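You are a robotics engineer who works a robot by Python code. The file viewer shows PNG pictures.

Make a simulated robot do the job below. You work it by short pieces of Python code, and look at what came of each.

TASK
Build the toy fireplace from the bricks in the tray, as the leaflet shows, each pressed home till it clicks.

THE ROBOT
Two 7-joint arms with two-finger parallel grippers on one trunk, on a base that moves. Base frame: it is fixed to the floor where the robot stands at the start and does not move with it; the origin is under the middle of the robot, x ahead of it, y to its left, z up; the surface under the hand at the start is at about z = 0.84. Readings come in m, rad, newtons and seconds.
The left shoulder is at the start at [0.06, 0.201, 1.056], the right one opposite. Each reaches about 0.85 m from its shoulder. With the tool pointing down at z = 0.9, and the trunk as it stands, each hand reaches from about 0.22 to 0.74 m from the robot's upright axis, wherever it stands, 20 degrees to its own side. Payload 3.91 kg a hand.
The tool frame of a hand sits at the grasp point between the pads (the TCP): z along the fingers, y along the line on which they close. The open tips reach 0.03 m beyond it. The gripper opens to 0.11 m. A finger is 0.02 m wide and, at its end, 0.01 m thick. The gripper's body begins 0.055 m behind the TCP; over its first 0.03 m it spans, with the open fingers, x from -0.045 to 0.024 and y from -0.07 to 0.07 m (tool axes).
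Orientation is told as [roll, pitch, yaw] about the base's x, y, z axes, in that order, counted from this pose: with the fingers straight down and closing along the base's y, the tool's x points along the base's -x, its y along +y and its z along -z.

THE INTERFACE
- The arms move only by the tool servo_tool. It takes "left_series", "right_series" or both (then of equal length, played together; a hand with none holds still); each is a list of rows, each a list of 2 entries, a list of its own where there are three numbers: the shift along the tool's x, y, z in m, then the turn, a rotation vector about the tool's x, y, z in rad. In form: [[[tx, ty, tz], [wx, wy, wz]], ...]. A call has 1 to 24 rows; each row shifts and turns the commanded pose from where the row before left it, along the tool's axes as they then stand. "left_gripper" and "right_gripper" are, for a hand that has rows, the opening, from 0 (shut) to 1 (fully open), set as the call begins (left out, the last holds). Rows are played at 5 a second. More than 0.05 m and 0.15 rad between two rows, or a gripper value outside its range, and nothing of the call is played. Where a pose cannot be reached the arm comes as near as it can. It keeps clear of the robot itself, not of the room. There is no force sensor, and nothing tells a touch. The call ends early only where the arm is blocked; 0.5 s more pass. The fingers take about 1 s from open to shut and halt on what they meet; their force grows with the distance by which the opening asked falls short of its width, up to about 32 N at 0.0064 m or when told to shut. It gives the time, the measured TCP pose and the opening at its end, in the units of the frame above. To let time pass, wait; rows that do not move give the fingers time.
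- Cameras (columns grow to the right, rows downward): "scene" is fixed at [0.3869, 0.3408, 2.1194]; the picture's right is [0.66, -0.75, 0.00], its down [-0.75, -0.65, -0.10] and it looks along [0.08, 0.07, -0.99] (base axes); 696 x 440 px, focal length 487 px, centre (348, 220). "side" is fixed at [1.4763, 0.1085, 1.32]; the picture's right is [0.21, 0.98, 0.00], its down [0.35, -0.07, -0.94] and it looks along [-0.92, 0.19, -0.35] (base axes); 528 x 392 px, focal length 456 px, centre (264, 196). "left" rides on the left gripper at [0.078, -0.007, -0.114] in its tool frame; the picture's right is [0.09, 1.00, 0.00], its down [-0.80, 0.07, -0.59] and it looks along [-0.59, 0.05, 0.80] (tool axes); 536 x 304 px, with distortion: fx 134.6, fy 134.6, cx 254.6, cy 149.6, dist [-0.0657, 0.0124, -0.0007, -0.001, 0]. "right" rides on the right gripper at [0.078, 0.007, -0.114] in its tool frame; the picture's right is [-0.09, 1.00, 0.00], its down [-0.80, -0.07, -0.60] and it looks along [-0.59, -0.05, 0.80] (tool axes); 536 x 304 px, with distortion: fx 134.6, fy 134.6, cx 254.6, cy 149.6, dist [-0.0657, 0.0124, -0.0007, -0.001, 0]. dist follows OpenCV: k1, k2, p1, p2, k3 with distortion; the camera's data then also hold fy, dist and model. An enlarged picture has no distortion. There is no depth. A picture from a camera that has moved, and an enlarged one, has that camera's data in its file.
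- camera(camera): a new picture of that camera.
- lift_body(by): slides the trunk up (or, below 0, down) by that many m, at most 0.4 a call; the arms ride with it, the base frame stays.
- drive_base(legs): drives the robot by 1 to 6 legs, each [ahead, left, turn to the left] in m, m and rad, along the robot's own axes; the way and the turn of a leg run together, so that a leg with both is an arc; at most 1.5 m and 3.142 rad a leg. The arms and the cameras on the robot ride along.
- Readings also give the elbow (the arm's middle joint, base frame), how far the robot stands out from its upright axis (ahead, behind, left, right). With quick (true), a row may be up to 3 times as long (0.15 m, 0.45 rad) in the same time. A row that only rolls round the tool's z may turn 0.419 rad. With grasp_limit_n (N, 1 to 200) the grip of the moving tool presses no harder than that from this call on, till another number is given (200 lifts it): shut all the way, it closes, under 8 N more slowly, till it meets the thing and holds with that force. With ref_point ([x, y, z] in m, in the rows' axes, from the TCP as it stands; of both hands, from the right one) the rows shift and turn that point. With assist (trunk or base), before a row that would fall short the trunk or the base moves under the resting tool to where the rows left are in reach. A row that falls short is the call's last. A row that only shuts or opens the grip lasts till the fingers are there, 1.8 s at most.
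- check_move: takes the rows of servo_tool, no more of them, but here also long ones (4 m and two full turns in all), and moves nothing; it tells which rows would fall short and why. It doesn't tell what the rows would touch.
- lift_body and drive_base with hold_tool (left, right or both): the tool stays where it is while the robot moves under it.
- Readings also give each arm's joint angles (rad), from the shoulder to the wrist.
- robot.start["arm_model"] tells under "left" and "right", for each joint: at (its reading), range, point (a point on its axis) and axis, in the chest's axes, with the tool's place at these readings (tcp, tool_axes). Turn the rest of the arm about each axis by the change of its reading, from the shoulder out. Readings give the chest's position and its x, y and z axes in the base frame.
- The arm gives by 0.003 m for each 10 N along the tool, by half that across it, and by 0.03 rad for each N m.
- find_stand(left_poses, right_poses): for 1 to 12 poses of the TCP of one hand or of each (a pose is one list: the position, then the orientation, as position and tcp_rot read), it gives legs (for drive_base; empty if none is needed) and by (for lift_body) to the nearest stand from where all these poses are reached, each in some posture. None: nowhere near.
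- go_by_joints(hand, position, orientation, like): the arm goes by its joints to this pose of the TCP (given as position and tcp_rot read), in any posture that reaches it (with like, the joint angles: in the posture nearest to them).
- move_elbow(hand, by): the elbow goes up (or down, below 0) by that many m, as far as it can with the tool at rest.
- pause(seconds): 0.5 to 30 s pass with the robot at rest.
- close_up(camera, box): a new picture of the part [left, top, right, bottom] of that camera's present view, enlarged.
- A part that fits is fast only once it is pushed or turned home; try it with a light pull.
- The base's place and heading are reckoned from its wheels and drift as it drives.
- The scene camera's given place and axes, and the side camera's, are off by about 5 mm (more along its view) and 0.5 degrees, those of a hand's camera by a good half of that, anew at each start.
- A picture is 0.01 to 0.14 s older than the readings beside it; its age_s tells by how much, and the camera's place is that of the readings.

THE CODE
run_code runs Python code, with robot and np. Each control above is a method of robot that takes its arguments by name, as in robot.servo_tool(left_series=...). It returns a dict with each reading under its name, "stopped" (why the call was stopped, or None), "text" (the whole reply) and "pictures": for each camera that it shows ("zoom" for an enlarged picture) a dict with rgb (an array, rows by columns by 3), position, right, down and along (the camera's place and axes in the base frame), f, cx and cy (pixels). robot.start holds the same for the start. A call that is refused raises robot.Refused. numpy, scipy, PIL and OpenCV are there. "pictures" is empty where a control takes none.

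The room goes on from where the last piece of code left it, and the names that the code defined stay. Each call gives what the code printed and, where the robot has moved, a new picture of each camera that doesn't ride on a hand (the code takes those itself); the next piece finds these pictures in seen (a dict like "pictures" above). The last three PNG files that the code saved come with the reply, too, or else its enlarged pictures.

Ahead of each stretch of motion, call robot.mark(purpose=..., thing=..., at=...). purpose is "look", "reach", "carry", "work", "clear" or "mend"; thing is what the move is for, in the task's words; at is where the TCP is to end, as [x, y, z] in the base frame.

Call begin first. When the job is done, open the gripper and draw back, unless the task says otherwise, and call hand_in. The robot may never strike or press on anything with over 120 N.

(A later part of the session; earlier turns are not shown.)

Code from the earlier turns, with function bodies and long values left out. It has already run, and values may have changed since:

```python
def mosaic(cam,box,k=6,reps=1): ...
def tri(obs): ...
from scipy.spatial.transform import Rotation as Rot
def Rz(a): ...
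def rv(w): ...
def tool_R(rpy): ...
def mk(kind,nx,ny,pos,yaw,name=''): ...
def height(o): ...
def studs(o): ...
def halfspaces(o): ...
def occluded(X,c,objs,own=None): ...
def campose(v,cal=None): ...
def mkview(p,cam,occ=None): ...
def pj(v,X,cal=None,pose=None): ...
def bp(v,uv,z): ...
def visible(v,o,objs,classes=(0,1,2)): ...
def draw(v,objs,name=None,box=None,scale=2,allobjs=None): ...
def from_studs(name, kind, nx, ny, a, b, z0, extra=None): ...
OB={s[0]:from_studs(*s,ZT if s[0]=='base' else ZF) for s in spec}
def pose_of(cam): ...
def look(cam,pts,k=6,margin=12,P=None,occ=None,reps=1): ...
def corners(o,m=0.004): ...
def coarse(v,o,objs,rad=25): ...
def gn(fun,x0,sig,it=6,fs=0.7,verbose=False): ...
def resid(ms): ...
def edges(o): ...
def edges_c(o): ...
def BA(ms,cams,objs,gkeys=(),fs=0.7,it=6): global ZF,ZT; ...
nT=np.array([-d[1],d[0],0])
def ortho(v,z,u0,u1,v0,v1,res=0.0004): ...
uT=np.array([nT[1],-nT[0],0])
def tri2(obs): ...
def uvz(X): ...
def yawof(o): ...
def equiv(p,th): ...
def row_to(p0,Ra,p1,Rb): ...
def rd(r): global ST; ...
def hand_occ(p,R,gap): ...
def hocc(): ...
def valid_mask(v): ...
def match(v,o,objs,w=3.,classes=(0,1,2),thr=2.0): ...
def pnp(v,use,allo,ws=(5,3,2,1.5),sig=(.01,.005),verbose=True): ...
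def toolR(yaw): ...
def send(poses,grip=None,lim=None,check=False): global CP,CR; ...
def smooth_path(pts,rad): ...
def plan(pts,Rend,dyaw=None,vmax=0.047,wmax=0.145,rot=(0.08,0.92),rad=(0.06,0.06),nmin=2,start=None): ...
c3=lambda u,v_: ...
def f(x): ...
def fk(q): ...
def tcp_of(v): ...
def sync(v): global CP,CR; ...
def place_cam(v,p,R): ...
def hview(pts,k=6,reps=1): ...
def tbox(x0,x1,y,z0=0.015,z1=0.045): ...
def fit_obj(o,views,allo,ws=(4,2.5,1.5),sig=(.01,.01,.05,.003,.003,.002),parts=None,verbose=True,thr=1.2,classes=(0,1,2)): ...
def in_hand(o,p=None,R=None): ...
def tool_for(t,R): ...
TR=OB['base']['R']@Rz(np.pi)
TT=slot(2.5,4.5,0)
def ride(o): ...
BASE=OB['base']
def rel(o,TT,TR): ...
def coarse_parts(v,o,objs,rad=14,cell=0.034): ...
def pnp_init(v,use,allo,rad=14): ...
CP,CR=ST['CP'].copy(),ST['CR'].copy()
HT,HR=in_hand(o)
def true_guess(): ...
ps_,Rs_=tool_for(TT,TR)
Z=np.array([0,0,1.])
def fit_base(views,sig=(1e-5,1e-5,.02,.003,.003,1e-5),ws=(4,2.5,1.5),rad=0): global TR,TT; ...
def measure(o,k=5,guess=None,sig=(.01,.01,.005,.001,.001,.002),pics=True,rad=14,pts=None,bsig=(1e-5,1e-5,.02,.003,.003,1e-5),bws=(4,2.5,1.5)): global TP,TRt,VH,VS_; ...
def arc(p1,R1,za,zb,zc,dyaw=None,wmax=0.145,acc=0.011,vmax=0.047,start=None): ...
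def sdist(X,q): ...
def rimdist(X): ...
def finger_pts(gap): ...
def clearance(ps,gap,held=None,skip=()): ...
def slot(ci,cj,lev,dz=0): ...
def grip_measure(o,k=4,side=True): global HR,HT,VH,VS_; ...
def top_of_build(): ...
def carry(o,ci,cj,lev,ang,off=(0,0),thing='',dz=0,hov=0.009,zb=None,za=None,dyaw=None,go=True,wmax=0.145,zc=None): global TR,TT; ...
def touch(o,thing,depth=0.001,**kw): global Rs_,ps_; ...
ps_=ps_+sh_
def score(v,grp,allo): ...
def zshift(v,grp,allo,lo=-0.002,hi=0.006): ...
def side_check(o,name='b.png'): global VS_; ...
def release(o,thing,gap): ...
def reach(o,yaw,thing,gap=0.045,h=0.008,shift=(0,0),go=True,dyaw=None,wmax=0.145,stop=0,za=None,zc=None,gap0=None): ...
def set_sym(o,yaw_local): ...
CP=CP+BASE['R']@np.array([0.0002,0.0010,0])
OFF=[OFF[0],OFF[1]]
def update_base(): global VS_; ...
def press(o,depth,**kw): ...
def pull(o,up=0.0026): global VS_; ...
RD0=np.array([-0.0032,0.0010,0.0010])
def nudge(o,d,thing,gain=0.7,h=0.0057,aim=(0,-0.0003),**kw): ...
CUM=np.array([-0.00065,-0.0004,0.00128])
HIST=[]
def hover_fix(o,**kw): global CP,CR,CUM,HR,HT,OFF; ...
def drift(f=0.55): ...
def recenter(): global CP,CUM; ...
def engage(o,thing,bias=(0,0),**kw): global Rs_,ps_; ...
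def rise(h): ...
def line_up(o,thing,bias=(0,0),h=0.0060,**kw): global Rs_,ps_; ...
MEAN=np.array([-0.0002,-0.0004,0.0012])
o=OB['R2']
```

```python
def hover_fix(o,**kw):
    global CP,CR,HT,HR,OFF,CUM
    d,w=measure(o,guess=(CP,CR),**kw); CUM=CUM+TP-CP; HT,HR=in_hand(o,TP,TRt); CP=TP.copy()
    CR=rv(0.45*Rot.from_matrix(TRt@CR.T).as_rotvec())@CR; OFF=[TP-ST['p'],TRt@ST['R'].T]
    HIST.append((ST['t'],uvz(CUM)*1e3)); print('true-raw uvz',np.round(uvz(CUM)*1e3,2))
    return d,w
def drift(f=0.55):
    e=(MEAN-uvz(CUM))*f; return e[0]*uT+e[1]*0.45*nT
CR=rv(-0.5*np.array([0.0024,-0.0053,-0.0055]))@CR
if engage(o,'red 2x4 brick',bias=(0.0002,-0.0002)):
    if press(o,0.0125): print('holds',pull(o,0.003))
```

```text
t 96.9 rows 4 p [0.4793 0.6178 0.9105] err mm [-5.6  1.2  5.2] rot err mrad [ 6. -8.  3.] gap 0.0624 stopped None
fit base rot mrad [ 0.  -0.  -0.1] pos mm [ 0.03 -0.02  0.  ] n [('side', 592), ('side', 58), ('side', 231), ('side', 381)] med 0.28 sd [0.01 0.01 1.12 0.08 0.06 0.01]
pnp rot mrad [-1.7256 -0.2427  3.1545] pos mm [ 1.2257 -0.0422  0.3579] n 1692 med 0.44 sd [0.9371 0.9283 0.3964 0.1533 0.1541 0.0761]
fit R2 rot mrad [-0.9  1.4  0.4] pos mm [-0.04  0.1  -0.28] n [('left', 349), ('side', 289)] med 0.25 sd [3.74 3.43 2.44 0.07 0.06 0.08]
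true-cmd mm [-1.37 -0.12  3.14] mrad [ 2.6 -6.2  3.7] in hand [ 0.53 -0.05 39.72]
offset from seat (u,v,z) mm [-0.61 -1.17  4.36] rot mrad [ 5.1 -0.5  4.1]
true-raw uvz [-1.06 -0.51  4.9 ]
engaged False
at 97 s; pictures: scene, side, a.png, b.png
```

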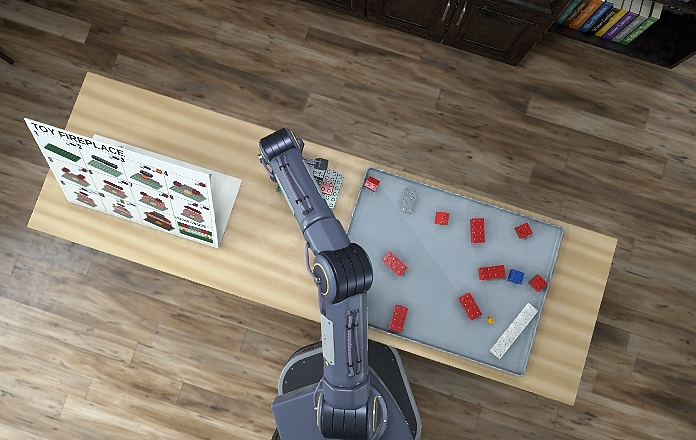

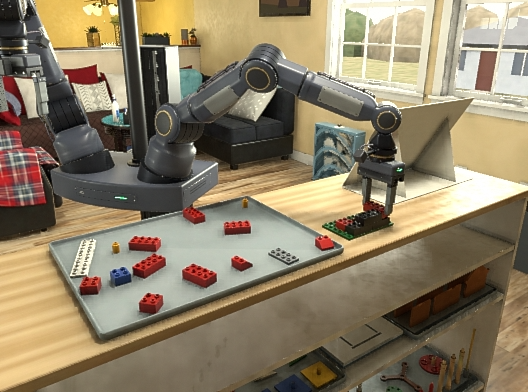

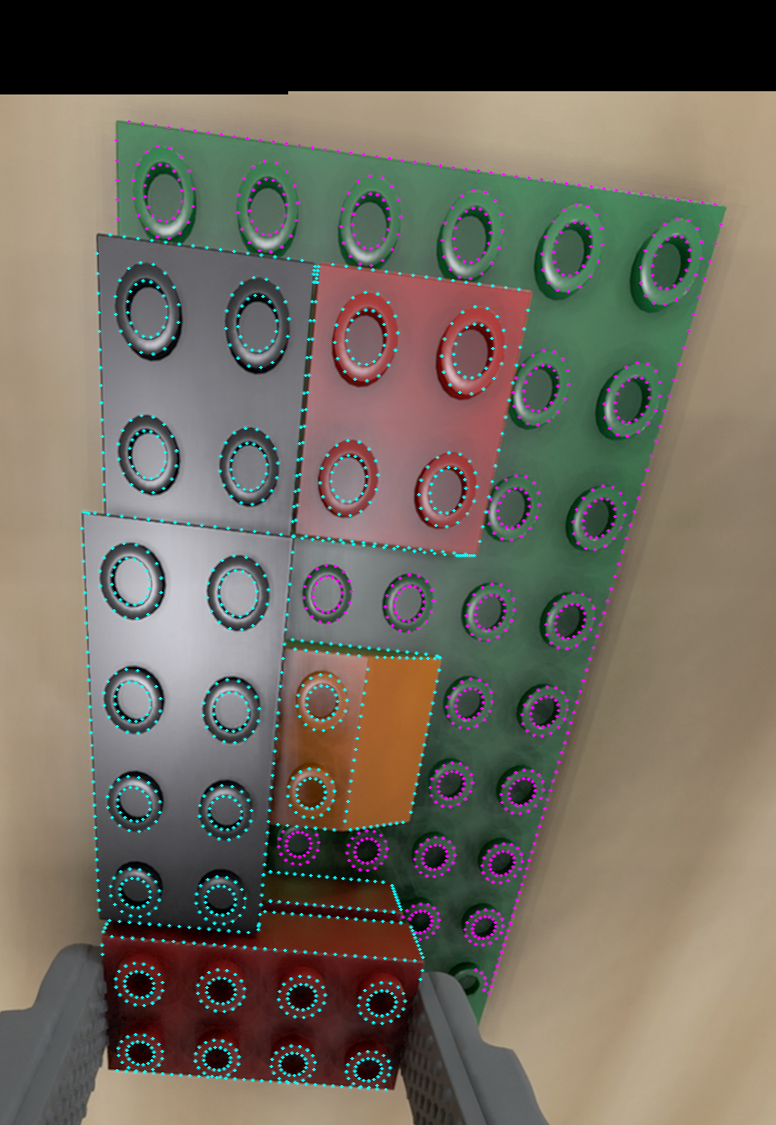

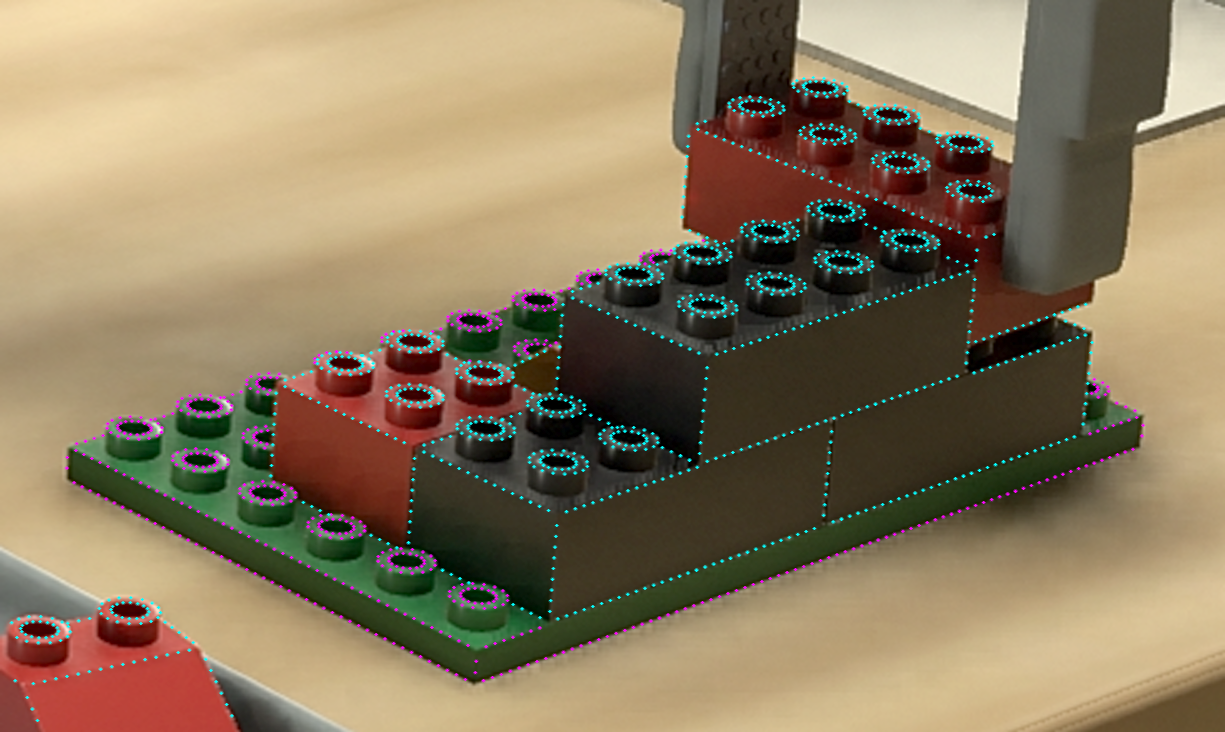

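```python
def settle(o,thing,gain=0.85,**kw):
    """the brick rests on the stud tops: ease off, slide it over, and let it drop in"""
    global ps_
    d=BASE['R'].T@(o['t']-TT); sh=-BASE['R']@np.array([d[0],d[1],0])*gain
    robot.mark(purpose='work',thing=thing,at=(ps_+sh).tolist())
    ze=(CP-ps_)[2]+(TP-CP)[2]-0.0009
    send([(ps_+sh*0.4+Z*ze,Rs_),(ps_+sh+Z*ze,Rs_),(ps_+sh+Z*(ze-0.0006),Rs_),(ps_+sh+Z*0.0015,Rs_)]); ps_=ps_+sh
    d,w=measure(o,**kw); print('true-raw uvz',np.round(uvz(CUM+TP-CP)*1e3,2))
    ok=np.hypot(d[0],d[1])<0.00055 and d[2]<0.0040 and abs(w[2])<0.015
    print('engaged',ok); return ok
if settle(o,'red 2x4 brick'):
    if press(o,0.0125): print('holds',pull(o,0.003))
```

```text
t 98.0 rows 4 p [0.4808 0.6175 0.9109] err mm [-5.3  0.9  5.6] rot err mrad [ 4. -4.  3.] gap 0.0624 stopped None
fit base rot mrad [ 0. -0.  0.] pos mm [0.   0.02 0.  ] n [('side', 591), ('side', 58), ('side', 231), ('side', 382)] med 0.27 sd [0.01 0.01 1.11 0.07 0.06 0.01]
pnp rot mrad [ 0.1927 -0.1257  2.8572] pos mm [ 0.989   0.4828 -0.2753] n 1690 med 0.46 sd [0.9243 0.9132 0.394  0.1507 0.1519 0.0765]
fit R2 rot mrad [0.6 1.2 0.6] pos mm [-0.1   0.13 -0.25] n [('left', 348), ('side', 289)] med 0.25 sd [3.77 3.43 2.41 0.07 0.06 0.08]
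true-cmd mm [-1.21  0.41  3.04] mrad [ 2.5 -1.5  3.3] in hand [ 0.47 -0.02 39.7 ]
offset from seat (u,v,z) mm [-0.63 -0.04  4.29] rot mrad [1.5 2.7 4. ]
true-raw uvz [-1.49 -0.16  4.81]
engaged False
at 98 s; pictures: scene, side, a.png, b.png
```

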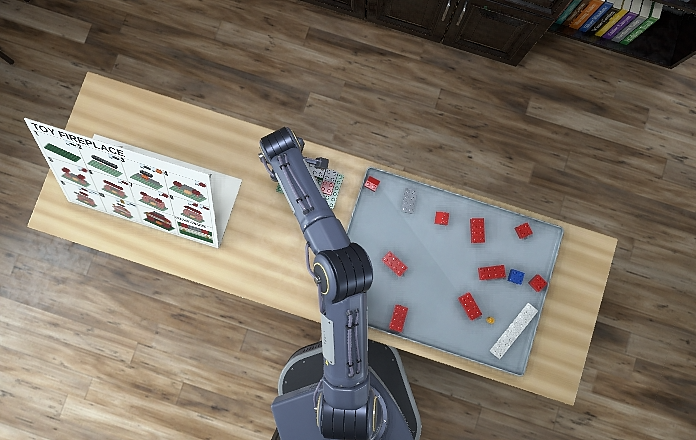

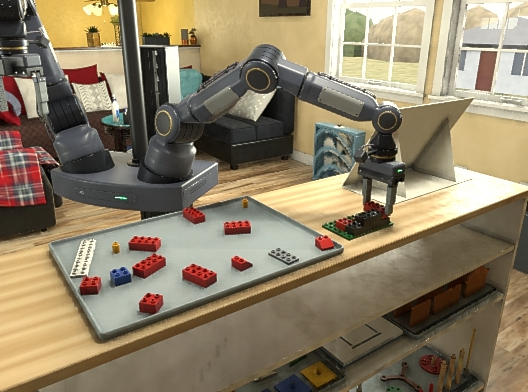

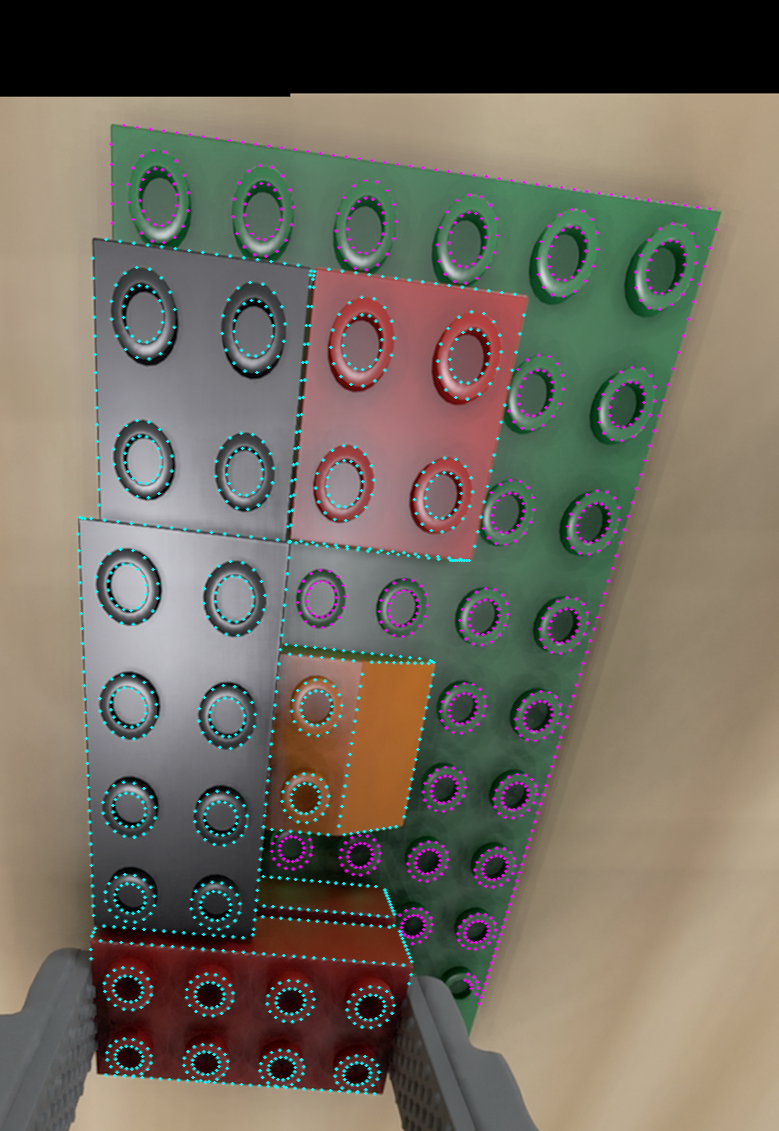

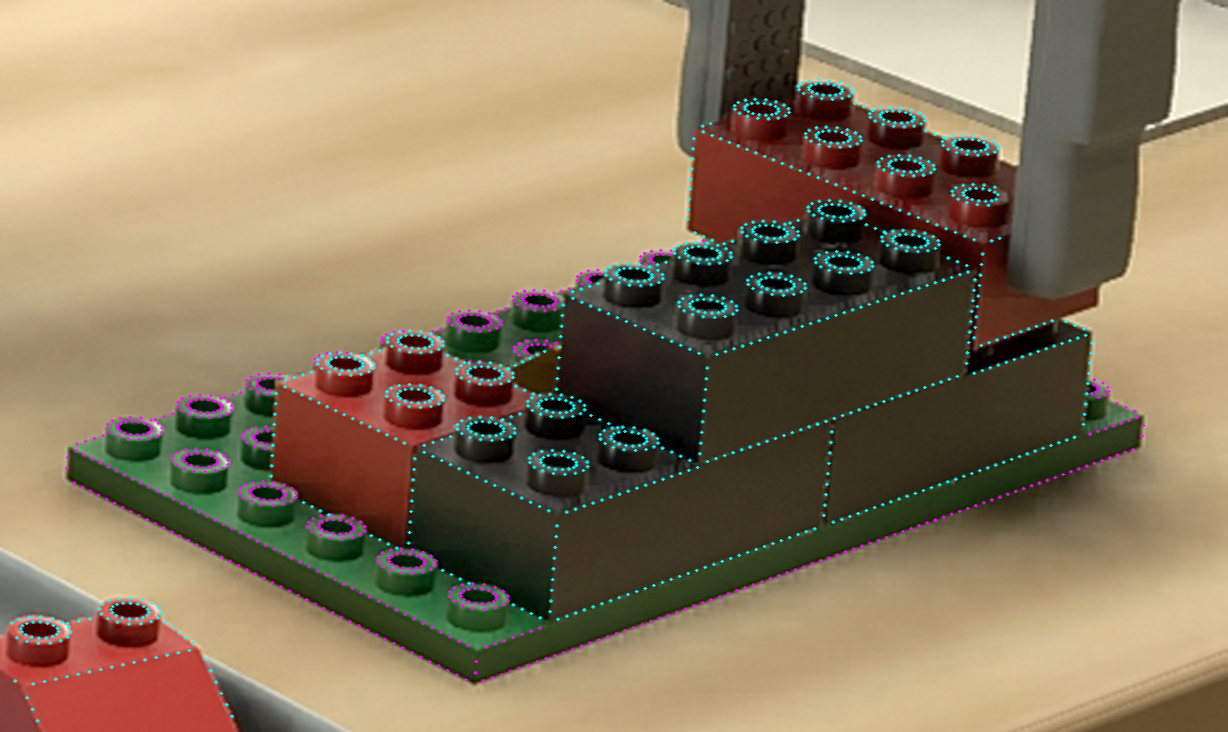

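```python
if settle(o,'red 2x4 brick',gain=1.6):
    if press(o,0.0125): print('holds',pull(o,0.003))
```

```text
t 98.9 rows 4 p [0.4807 0.6177 0.9082] err mm [-5.8  2.   2.9] rot err mrad [ 9. -4.  3.] gap 0.0624 stopped None
fit base rot mrad [ 0. -0.  2.] pos mm [-0.23 -0.11  0.  ] n [('side', 590), ('side', 56), ('side', 226), ('side', 379)] med 0.29 sd [0.01 0.01 1.17 0.08 0.06 0.01]
pnp rot mrad [-3.7461 -0.3904  3.5459] pos mm [ 1.1918 -0.0786  1.5948] n 1674 med 0.44 sd [0.9358 0.9141 0.3941 0.1492 0.1516 0.0791]
fit R2 rot mrad [-0.3 -0.   0.2] pos mm [-0.04  0.07 -0.1 ] n [('left', 345), ('side', 278)] med 0.28 sd [3.87 3.58 2.51 0.07 0.07 0.09]
true-cmd mm [-1.59  0.49  1.93] mrad [ 3.9 -1.6  4. ] in hand [ 0.56 -0.05 39.55]
offset from seat (u,v,z) mm [0.23 0.11 3.32] rot mrad [2.9 2.7 2.2]
true-raw uvz [-1.7  -0.47  3.69]
engaged True
t 99.8 rows 4 p [0.4817 0.6169 0.9063] err mm [-4.8  1.2 15. ] rot err mrad [10. -8.  2.] gap 0.0624 stopped None
drop mm 1.9
fit base rot mrad [ 0.  -0.  -0.5] pos mm [ 0.03 -0.01  0.  ] n [('side', 594), ('side', 55), ('side', 231), ('side', 369)] med 0.29 sd [0.01 0.01 1.18 0.08 0.06 0.01]
pnp rot mrad [-0.226  -0.6443  3.1544] pos mm [0.0058 0.159  0.2408] n 1669 med 0.44 sd [0.9105 0.9075 0.385  0.1456 0.1453 0.0765]
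fit R2 rot mrad [-0.1  1.2  0.1] pos mm [-0.09  0.08 -0.09] n [('left', 342), ('side', 265)] med 0.32 sd [4.18 3.73 2.58 0.07 0.07 0.09]
true-cmd mm [-1.72  0.34 12.91] mrad [ 8.1 -5.9  2.6] in hand [ 0.52 -0.01 39.54]
offset from seat (u,v,z) mm [0.16 0.06 0.32] rot mrad [7.5 5.4 1.3]
home True
t 100.9 rows 3 p [0.4804 0.6163 0.9062] err mm [-6.1  0.6 -0.6] rot err mrad [ 4. -2.  3.] gap 0.0624 stopped None
side view: build rose mm (np.float64(1.4), np.float64(-1.2), 2.97)
holds True
at 101 s; pictures: scene, side, a.png, b.png, c.png
```

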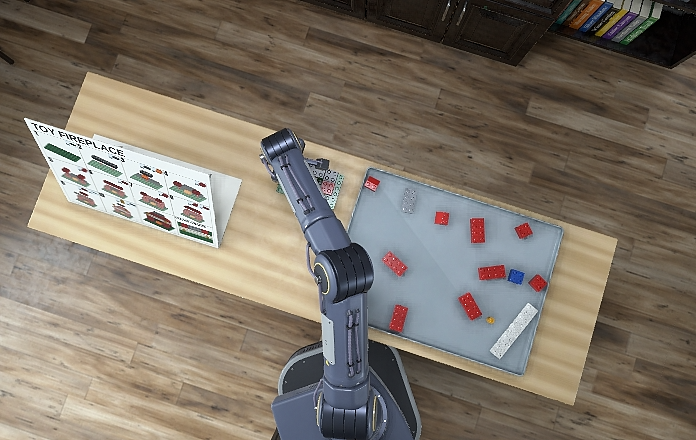

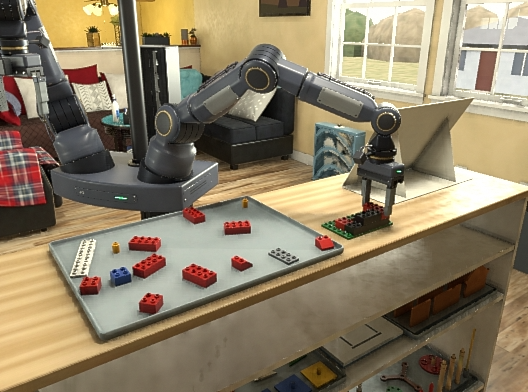

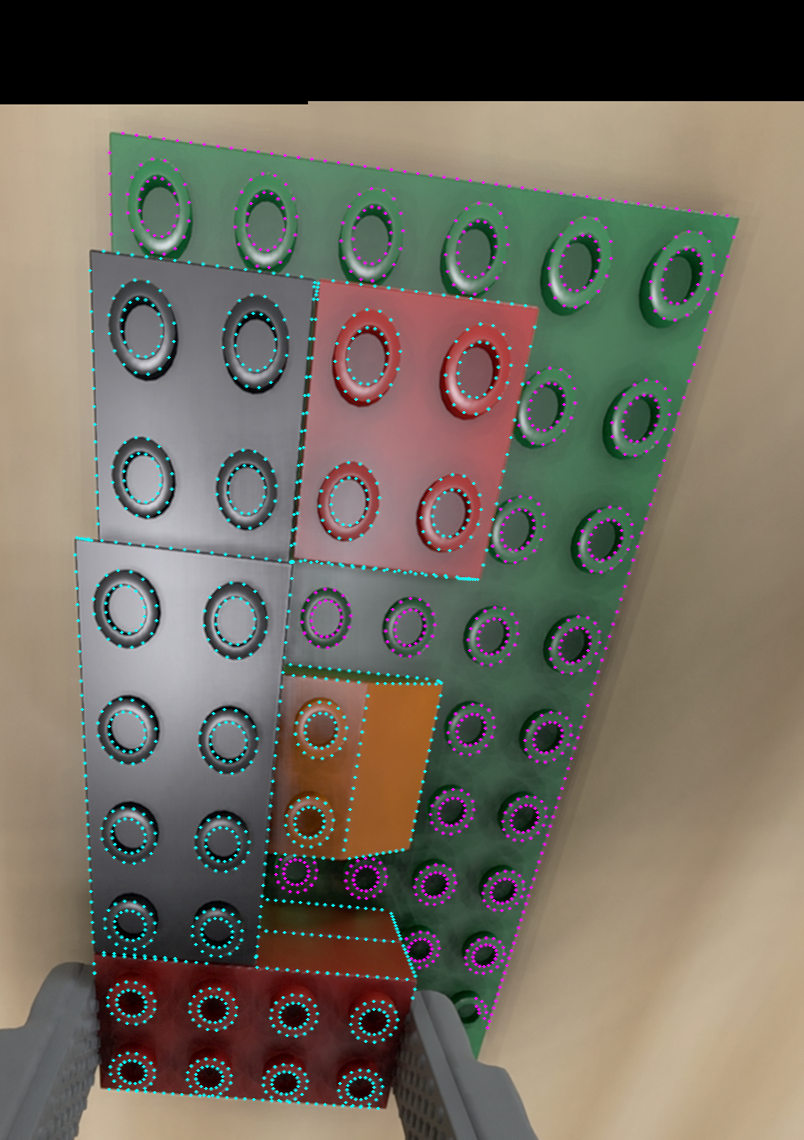

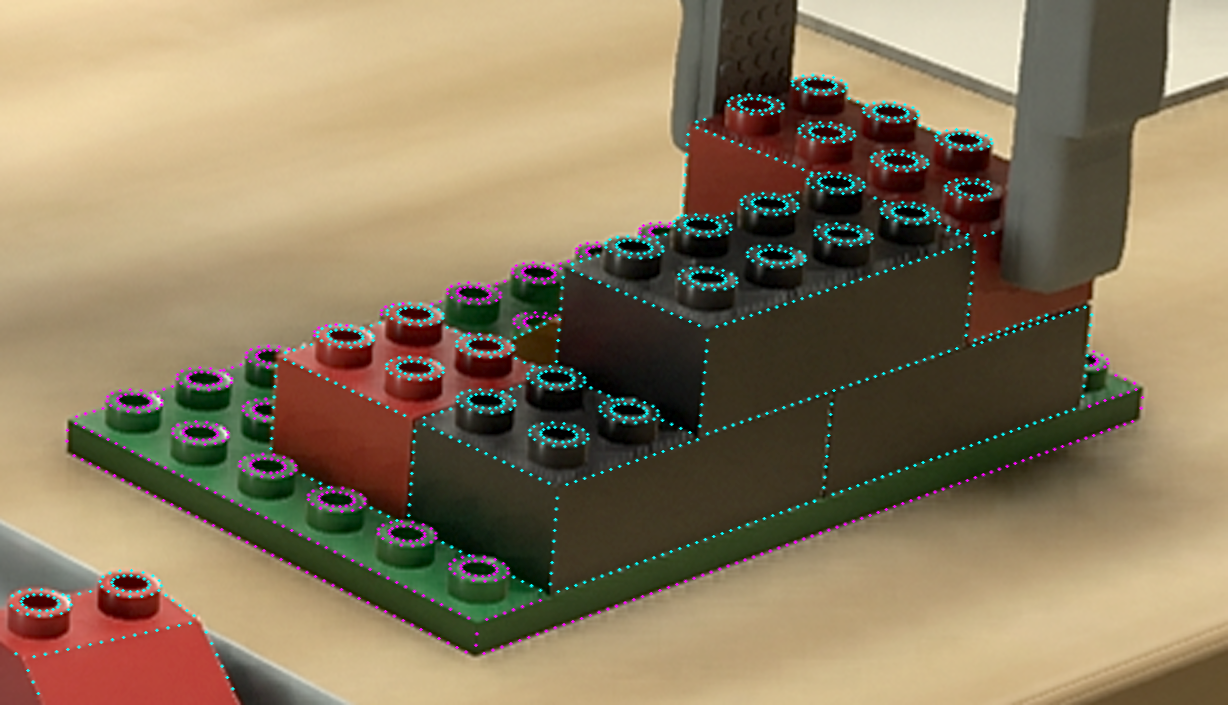

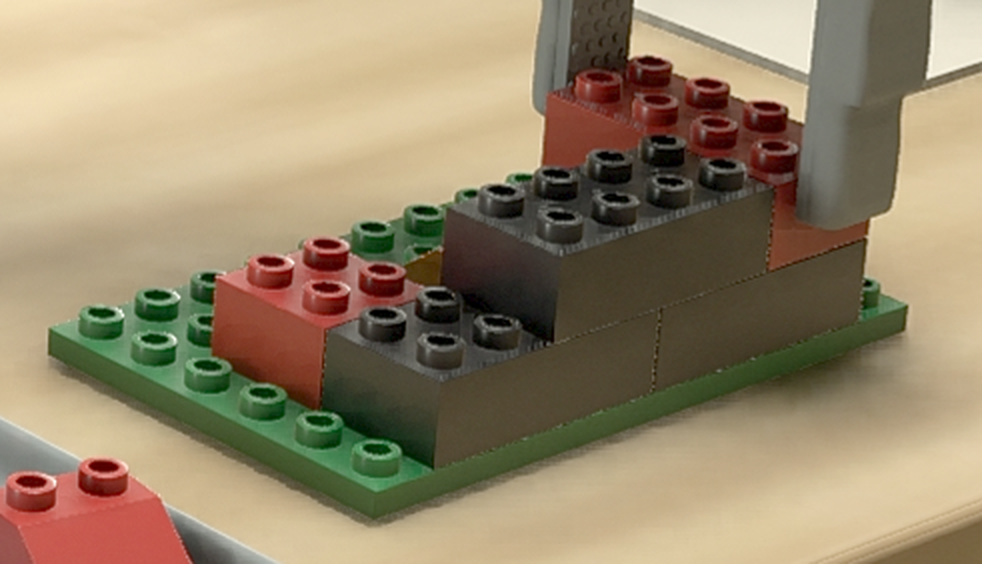

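```python
release(o,'red 2x4 brick',0.076); recenter()
o=OB['R3']
reach(o,yawof(o)+np.pi/2,'red 2x4 brick',gap=0.077,h=0.0075)
send([(CP,CR)],grip=0); grip_measure(o,k=5)
update_base()
assert abs(ST['gap']-0.0625)<0.002
carry(o,7.5,3.5,1,np.pi/2,off=(0.004,0),thing='red 2x4 brick',hov=0.009)
d,w=hover_fix(o)
d,w=line_up(o,'red 2x4 brick',bias=(0.0001,0))
```

```text
t 101.5 rows 2 p [0.4818 0.6157 0.9053] err mm [-4.7  0.   2.1] rot err mrad [ 9. -5.  2.] gap 0.0624 stopped None
t 102.2 rows 1 p [0.4807 0.6165 0.9043] err mm [-5.8  0.8  1.1] rot err mrad [ 8. -3.  2.] gap 0.0764 stopped None
18 yaw 132.1 R2:6 R2:9 R2:19 K2:25 K2:28 K1:48 S1:47 S1:47 S1:55 GP:59 S2:52 S2:50 R3:44 R3:31 R3:17 R3:7 R3:6 R3:6
every row is in reach
t 106.1 rows 18 p [0.679  0.1521 0.8816] err mm [-2.9  1.6 -0.6] rot err mrad [ 3. -1. -4.] gap 0.0764 stopped None
q [ 0.082  0.852 -0.768  1.267  0.312  0.991  2.096]
t 107.4 rows 1 p [0.6789 0.1516 0.8818] err mm [-3.   1.1 -0.4] rot err mrad [ 8. -2. -4.] gap 0.0625 stopped None
coarse [-1  4] [-0.7 -0.2 -0.6]
fit R3 rot mrad [-1.2 -1.8  1.4] pos mm [ 0.3  -0.45  0.97] n [('left', 363)] med 0.37 sd [3.3  3.35 2.89 0.1  0.11 0.23]
in hand [-0.16 -0.04 35.96] [   2.1   -0.5 1569.4]
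fit base rot mrad [ 0.  -0.   1.5] pos mm [-0.04 -0.18  0.  ] n [('side', 589), ('side', 40), ('side', 229), ('side', 380)] med 0.32 sd [0.01 0.01 1.   0.07 0.05 0.01]
base [0.4898 0.5642 0.8387] -66.36
16 yaw [  0.   -0.1 113.6] rim:30 rim:33 rim:44 S2:49 S2:45 S2:47 S2:52 GP:60 S1:48 S1:48 S1:47 K2:39 K2:17 K2:6 K2:4 K2:4
every row is in reach
t 111.2 rows 16 p [0.521  0.5257 0.9108] err mm [-4.4  3.   1.5] rot err mrad [ 6. -0. -0.] gap 0.0625 stopped None
q [ 0.904  0.611 -0.7    1.23   0.377  1.073  0.949]
fit base rot mrad [ 0.  -0.  -0.1] pos mm [-0.02 -0.07  0.  ] n [('side', 474), ('side', 40), ('side', 120), ('side', 195)] med 0.38 sd [0.01 0.01 1.23 0.09 0.07 0.01]
pnp rot mrad [1.907  1.3959 1.3427] pos mm [-0.8773  1.6078 -0.1673] n 760 med 0.3 sd [2.1819 1.9367 1.0725 0.3664 0.4004 0.2461]
fit R3 rot mrad [-1.6 -2.6  0.3] pos mm [ 0.01 -0.08  0.05] n [('left', 355), ('side', 294)] med 0.29 sd [3.82 3.36 2.41 0.06 0.06 0.09]
true-cmd mm [-1.13  1.77  0.02] mrad [1.9 1.4 1.3] in hand [-0.06 -0.04 35.91]
offset from seat (u,v,z) mm [ 1.89 -0.3   9.07] rot mrad [ 1.2 -0.2  1.7]
true-raw uvz [-2.27 -0.74  1.22]
t 112.1 rows 3 p [0.519  0.5286 0.9072] err mm [-4.2  0.9  0.9] rot err mrad [ 3. -1. -2.] gap 0.0625 stopped None
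fit base rot mrad [ 0.  -0.   2.2] pos mm [-0.31  0.72  0.  ] n [('side', 467), ('side', 40), ('side', 105), ('side', 172)] med 0.38 sd [0.01 0.01 1.24 0.09 0.07 0.01]
pnp rot mrad [-0.0311 -0.3498  0.8045] pos mm [-0.4678 -0.4577 -0.0566] n 745 med 0.28 sd [2.2537 1.9531 1.0863 0.3631 0.4072 0.2383]
fit R3 rot mrad [-1.6 -0.2  0.1] pos mm [-0.    0.   -0.03] n [('left', 357), ('side', 294)] med 0.3 sd [3.83 3.37 2.41 0.06 0.06 0.09]
true-cmd mm [-0.49 -0.49 -0.07] mrad [-0.  -0.3  0.8] in hand [-0.04 -0.03 35.94]
offset from seat (u,v,z) mm [-0.36 -0.85  5.9 ] rot mrad [-0.1 -1.7 -1.3]
true-raw uvz [-2.01 -1.38  1.15]
at 112 s; pictures: scene, side, a.png, b.png
```

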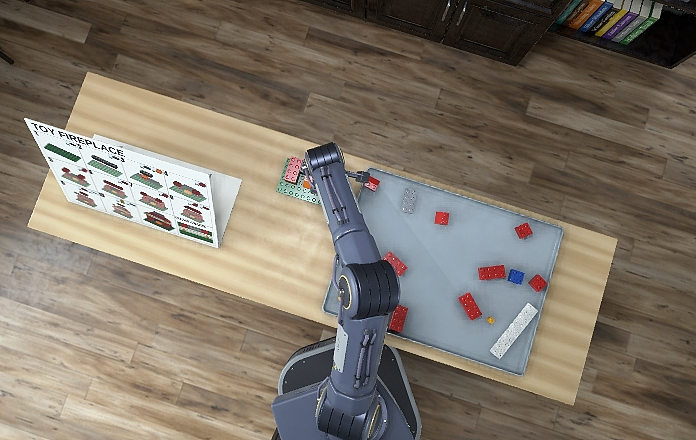

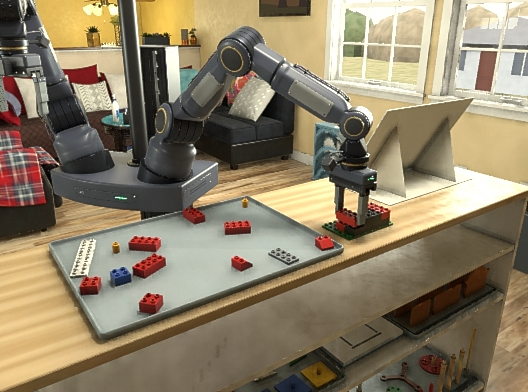

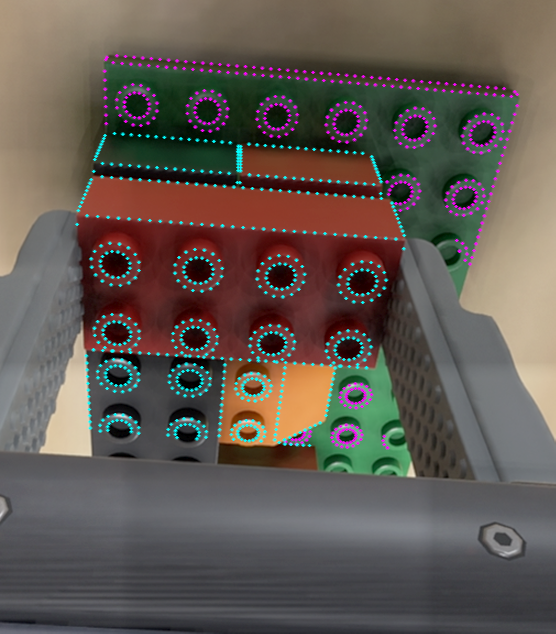

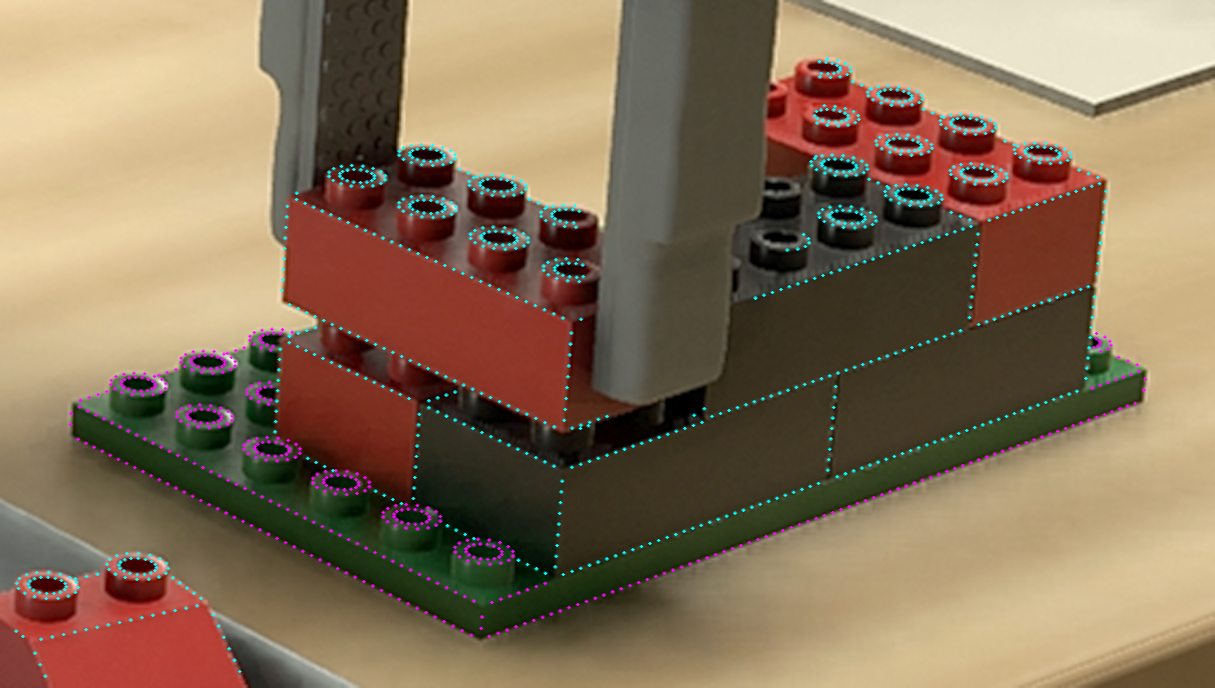

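```python
def is_engaged(o,**kw):
    global MEAN
    d,w=measure(o,**kw); e=uvz(CUM+TP-CP); print('true-raw uvz',np.round(e*1e3,2))
    ok=np.hypot(d[0],d[1])<0.00055 and d[2]<0.0040 and abs(w[2])<0.015
    if ok: MEAN=np.r_[0.5*MEAN[:2]+0.5*e[:2],MEAN[2]]
    print('engaged',ok); return ok
def sweep_in(o,thing,a,b,**kw):
    """land lightly at offset a (u,v) from the seat and slide to offset b"""
    global ps_,Rs_
    p,Rs_=tool_for(TT,TR); A=p+BASE['R']@np.r_[a,0]; B=p+BASE['R']@np.r_[b,0]; h=min((CP-p)[2],0.0058)
    robot.mark(purpose='work',thing=thing,at=p.tolist())
    rows=[(A+Z*h,Rs_)] if np.linalg.norm((CP-A)[:2])>0.0008 else []
    rows+=[(A+Z*0.0046,Rs_),(A+Z*0.0033,Rs_),((A+B)/2+Z*0.003,Rs_),(B+Z*0.0028,Rs_),(B+Z*0.0015,Rs_)]
    send(rows); ps_=B
    return is_engaged(o,**kw)
if sweep_in(o,'red 2x4 brick',(-0.0007,-0.0009),(-0.0008,0.0007)):
    if press(o,0.0125): print('holds',pull(o,0.003))
```

```text
t 113.2 rows 5 p [0.5208 0.5285 0.9053] err mm [-3.2  0.4  3.5] rot err mrad [-2.  1. -3.] gap 0.0625 stopped None
fit base rot mrad [ 0.  -0.   0.3] pos mm [0.47 0.01 0.  ] n [('side', 468), ('side', 40), ('side', 99), ('side', 162)] med 0.38 sd [0.01 0.01 1.27 0.09 0.07 0.01]
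pnp rot mrad [ 3.3878 -0.9936  0.1539] pos mm [-0.3382 -0.3446 -0.5767] n 717 med 0.31 sd [2.3922 1.9771 1.1075 0.364  0.4282 0.2414]
fit R3 rot mrad [ 0.1 -0.4  0.1] pos mm [-0.    0.   -0.07] n [('left', 354), ('side', 295)] med 0.29 sd [3.86 3.32 2.42 0.06 0.06 0.09]
true-cmd mm [ 0.3  -1.04  2.12] mrad [-1.3  0.4 -0.2] in hand [-0.05 -0.03 36.01]
offset from seat (u,v,z) mm [0.13 0.08 3.56] rot mrad [-0.4 -1.1 -0.4]
true-raw uvz [-0.94 -1.51  3.27]
engaged True
t 114.3 rows 4 p [0.5208 0.5279 0.9015] err mm [-3.2 -0.2 13.7] rot err mrad [-1. -1. -3.] gap 0.0625 stopped None
drop mm 3.8
fit base rot mrad [0.  0.  0.2] pos mm [0.31 0.   0.  ] n [('side', 471), ('side', 40), ('side', 71), ('side', 165)] med 0.37 sd [0.01 0.01 1.26 0.09 0.08 0.01]
pnp rot mrad [ 2.9971 -1.3354 -0.0302] pos mm [-0.1349  0.3136 -0.2812] n 673 med 0.28 sd [2.5743 2.1027 1.1998 0.3808 0.4504 0.2551]
fit R3 rot mrad [0.2 0.8 0. ] pos mm [-0.04  0.05  0.04] n [('left', 357), ('side', 296)] med 0.32 sd [4.02 3.42 2.5  0.06 0.07 0.09]
true-cmd mm [ 0.55 -1.01 12.58] mrad [-0.9 -1.8 -0.4] in hand [-0.11 -0.01 35.9 ]
offset from seat (u,v,z) mm [0.05 0.08 0.12] rot mrad [ 0.7 -1.  -0.8]
home True
t 115.4 rows 3 p [0.5209 0.5294 0.9026] err mm [-3.1  1.3 -0.7] rot err mrad [-3. -2. -4.] gap 0.0625 stopped None
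side view: build rose mm (np.float64(1.6), np.float64(0.2), 2.84)
holds True
at 115 s; pictures: scene, side, a.png, b.png, c.png
```

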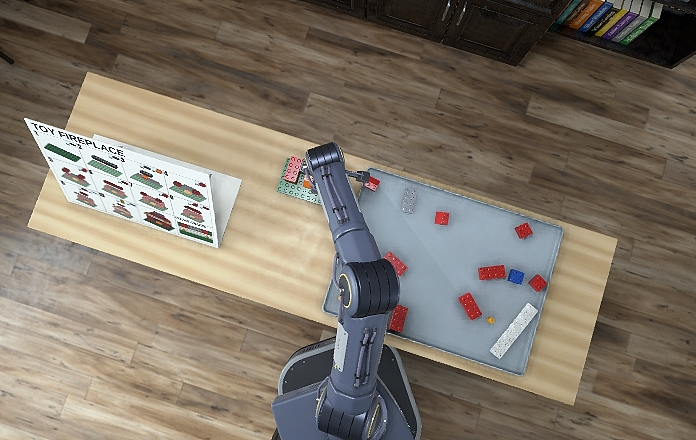

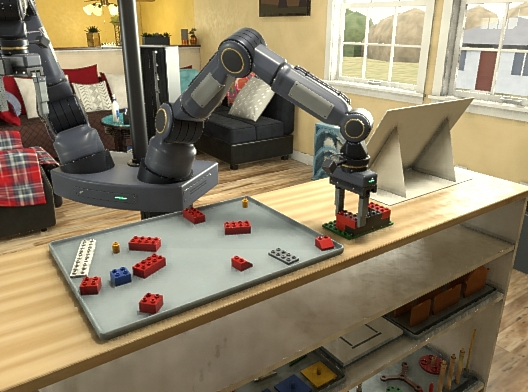

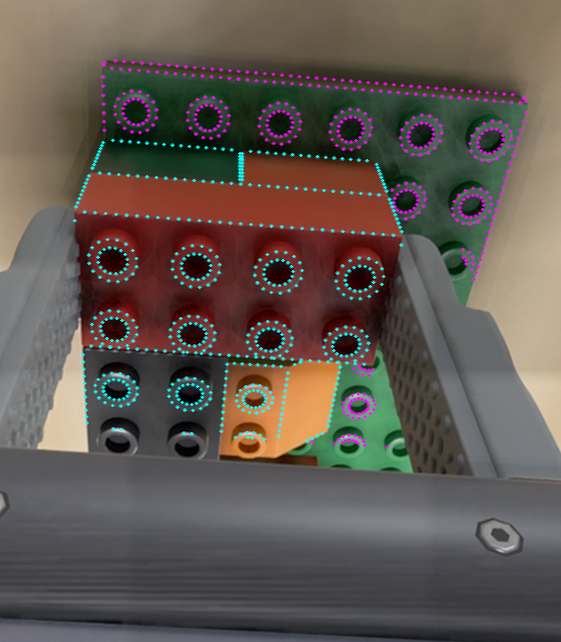

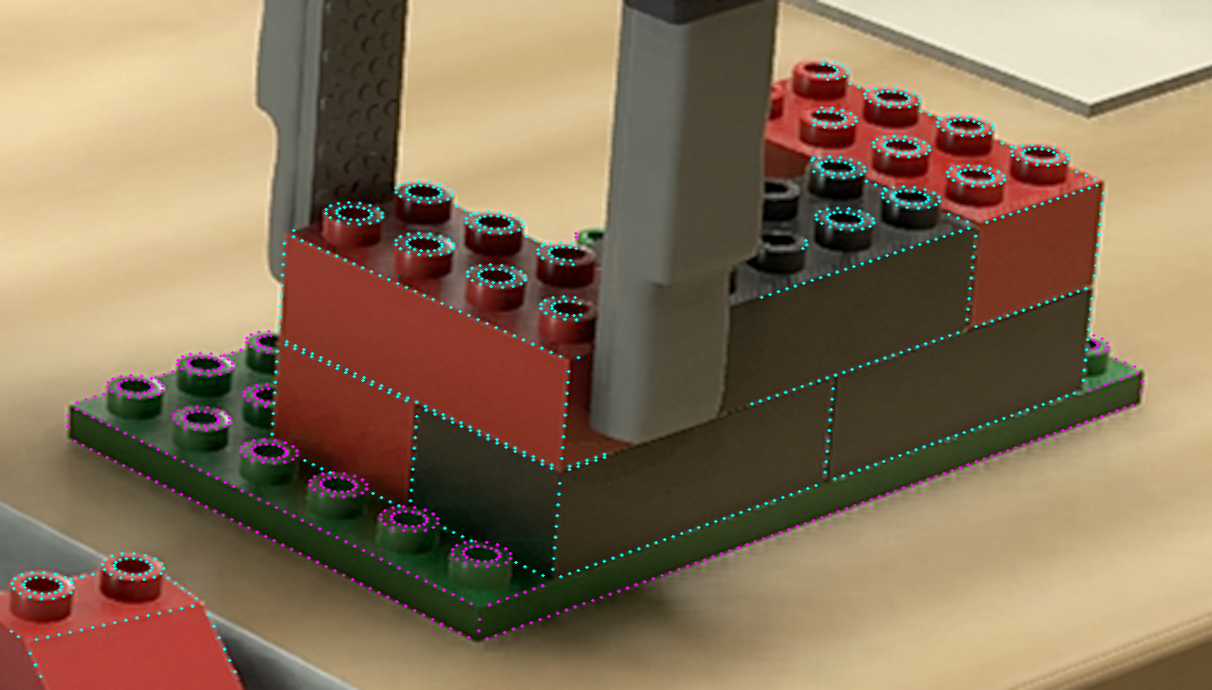

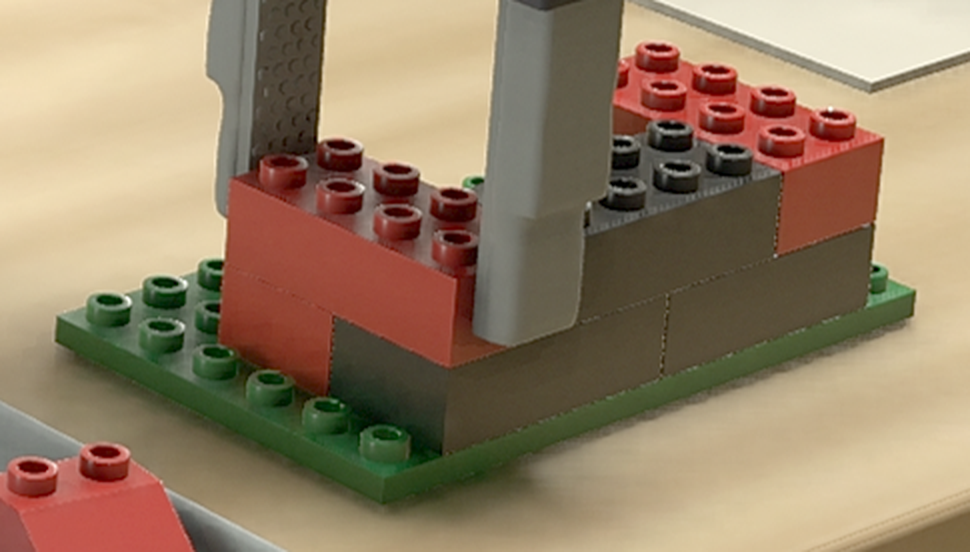

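```python
def fetch(name,sym,thing,gap=0.045,h=0.009,width=0.0305,**kw):
    global o
    o=OB[name]; set_sym(o,sym); recenter()
    reach(o,yawof(o),thing,gap=gap,h=h,**kw)
    assert ST['stopped'] is None and np.linalg.norm(ST['p']-CP-RD0)<0.005, 'not at the brick'
    send([(CP,CR)],grip=0); grip_measure(o,k=5); update_base()
    assert abs(ST['gap']-width)<0.0015, 'odd gap'
release(o,'red 2x4 brick',0.072); rise(0.02)
fetch('R1',np.pi,'red 2x4 brick')
carry(o,2.5,4.5,2,np.pi,thing='red 2x4 brick',hov=0.0085)
d,w=hover_fix(o)
d,w=line_up(o,'red 2x4 brick',bias=(0,-0.0005))
```

```text
t 115.8 rows 2 p [0.5218 0.5307 0.9021] err mm [-2.2  2.6  2.4] rot err mrad [ 0. -3. -3.] gap 0.0625 stopped None
t 116.6 rows 1 p [0.5212 0.5304 0.9015] err mm [-2.8  2.3  1.8] rot err mrad [-0. -2. -5.] gap 0.0726 stopped None
t 117.6 rows 3 p [0.5213 0.5299 0.9214] err mm [-2.7  1.8  1.7] rot err mrad [-0. -2. -5.] gap 0.0726 stopped None
12 yaw 88.1 R3:6 R3:15 R3:23 R3:44 rim:58 rim:64 R1:44 R1:34 R1:19 R1:8 R1:6 R1:6
every row is in reach
t 120.5 rows 12 p [0.4689 0.2614 0.8831] err mm [-5.   3.5 -0.6] rot err mrad [ 2. -3.  3.] gap 0.0456 stopped None
q [ 0.25   0.302 -0.682  2.058 -0.059  0.567  1.232]
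t 121.6 rows 1 p [0.4696 0.2611 0.8827] err mm [-4.3  3.2 -1. ] rot err mrad [2. 1. 3.] gap 0.0303 stopped None
coarse [ 0 -5] [ 0.7 -0.1  1. ]
fit R1 rot mrad [-0.7 -0.2  1.7] pos mm [-0.09 -1.77  3.17] n [('left', 339)] med 0.29 sd [2.78 3.56 2.21 0.06 0.13 0.22]
in hand [ 2.49  0.02 36.82] [ 0.2  0.7 -1.7]
fit base rot mrad [ 0.  -0.  -1.2] pos mm [-0.14  0.03  0.  ] n [('side', 496), ('side', 40), ('side', 66), ('side', 334)] med 0.29 sd [0.01 0.01 1.   0.07 0.05 0.01]
base [0.4904 0.5662 0.8387] -66.27
14 yaw [  0.   -0.  113.6] R6:69 R6:69 R6:75 rim:94 rim:74 rim:65 R3:56 R3:34 R3:34 K2:33 R2:28 R2:19 K2:9 K2:4
every row is in reach
t 124.8 rows 14 p [0.5023 0.6118 0.9305] err mm [-3.6  1.1  1.6] rot err mrad [ 3. -6. -2.] gap 0.0303 stopped None
q [ 1.138  0.735 -0.721  0.894  0.503  1.29   0.827]
fit base rot mrad [ 0.  -0.  -1.2] pos mm [ 0.09 -0.02  0.  ] n [('side', 495), ('side', 40), ('side', 66), ('side', 257)] med 0.29 sd [0.01 0.01 1.14 0.08 0.06 0.01]
pnp rot mrad [ 1.2622 -1.4588 -1.4597] pos mm [-0.2773  0.2396  0.0386] n 1552 med 0.41 sd [0.8364 0.9052 0.4526 0.158  0.1497 0.1165]
fit R1 rot mrad [-0.5 -1.4 -0.6] pos mm [0.09 0.01 0.13] n [('left', 340), ('side', 246)] med 0.34 sd [3.31 4.54 2.09 0.07 0.06 0.09]
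true-cmd mm [-0.01  0.44  0.07] mrad [ 1.3 -1.5 -1.5] in hand [ 2.53 -0.08 36.69]
offset from seat (u,v,z) mm [-0.47  0.22  8.7 ] rot mrad [ 3.  -0.4 -0.8]
true-raw uvz [-0.98 -0.79  1.27]
t 125.3 rows 2 p [0.5009 0.6118 0.9282] err mm [-4.5  1.1  2. ] rot err mrad [ 2. -7. -4.] gap 0.0303 stopped None
fit base rot mrad [ 0. -0.  0.] pos mm [ 0.08 -0.02  0.  ] n [('side', 496), ('side', 40), ('side', 66), ('side', 213)] med 0.29 sd [0.01 0.01 1.15 0.08 0.06 0.01]
pnp rot mrad [ 0.7418 -2.9722 -1.4487] pos mm [-0.0761 -0.8974  0.776 ] n 1536 med 0.43 sd [0.8474 0.8938 0.4548 0.1546 0.1491 0.1137]
fit R1 rot mrad [-2.  -1.7  0.3] pos mm [ 0.   -0.06 -0.03] n [('left', 339), ('side', 246)] med 0.32 sd [3.25 4.52 2.02 0.07 0.06 0.09]
true-cmd mm [ 0.36 -0.76  0.72] mrad [ 0.7 -3.  -1.4] in hand [ 2.61 -0.07 36.72]
offset from seat (u,v,z) mm [ 0.58 -0.39  6.69] rot mrad [ 3.8 -3.  -1.2]
true-raw uvz [-0.14 -0.76  1.99]
at 125 s; pictures: scene, side, a.png, b.png
```

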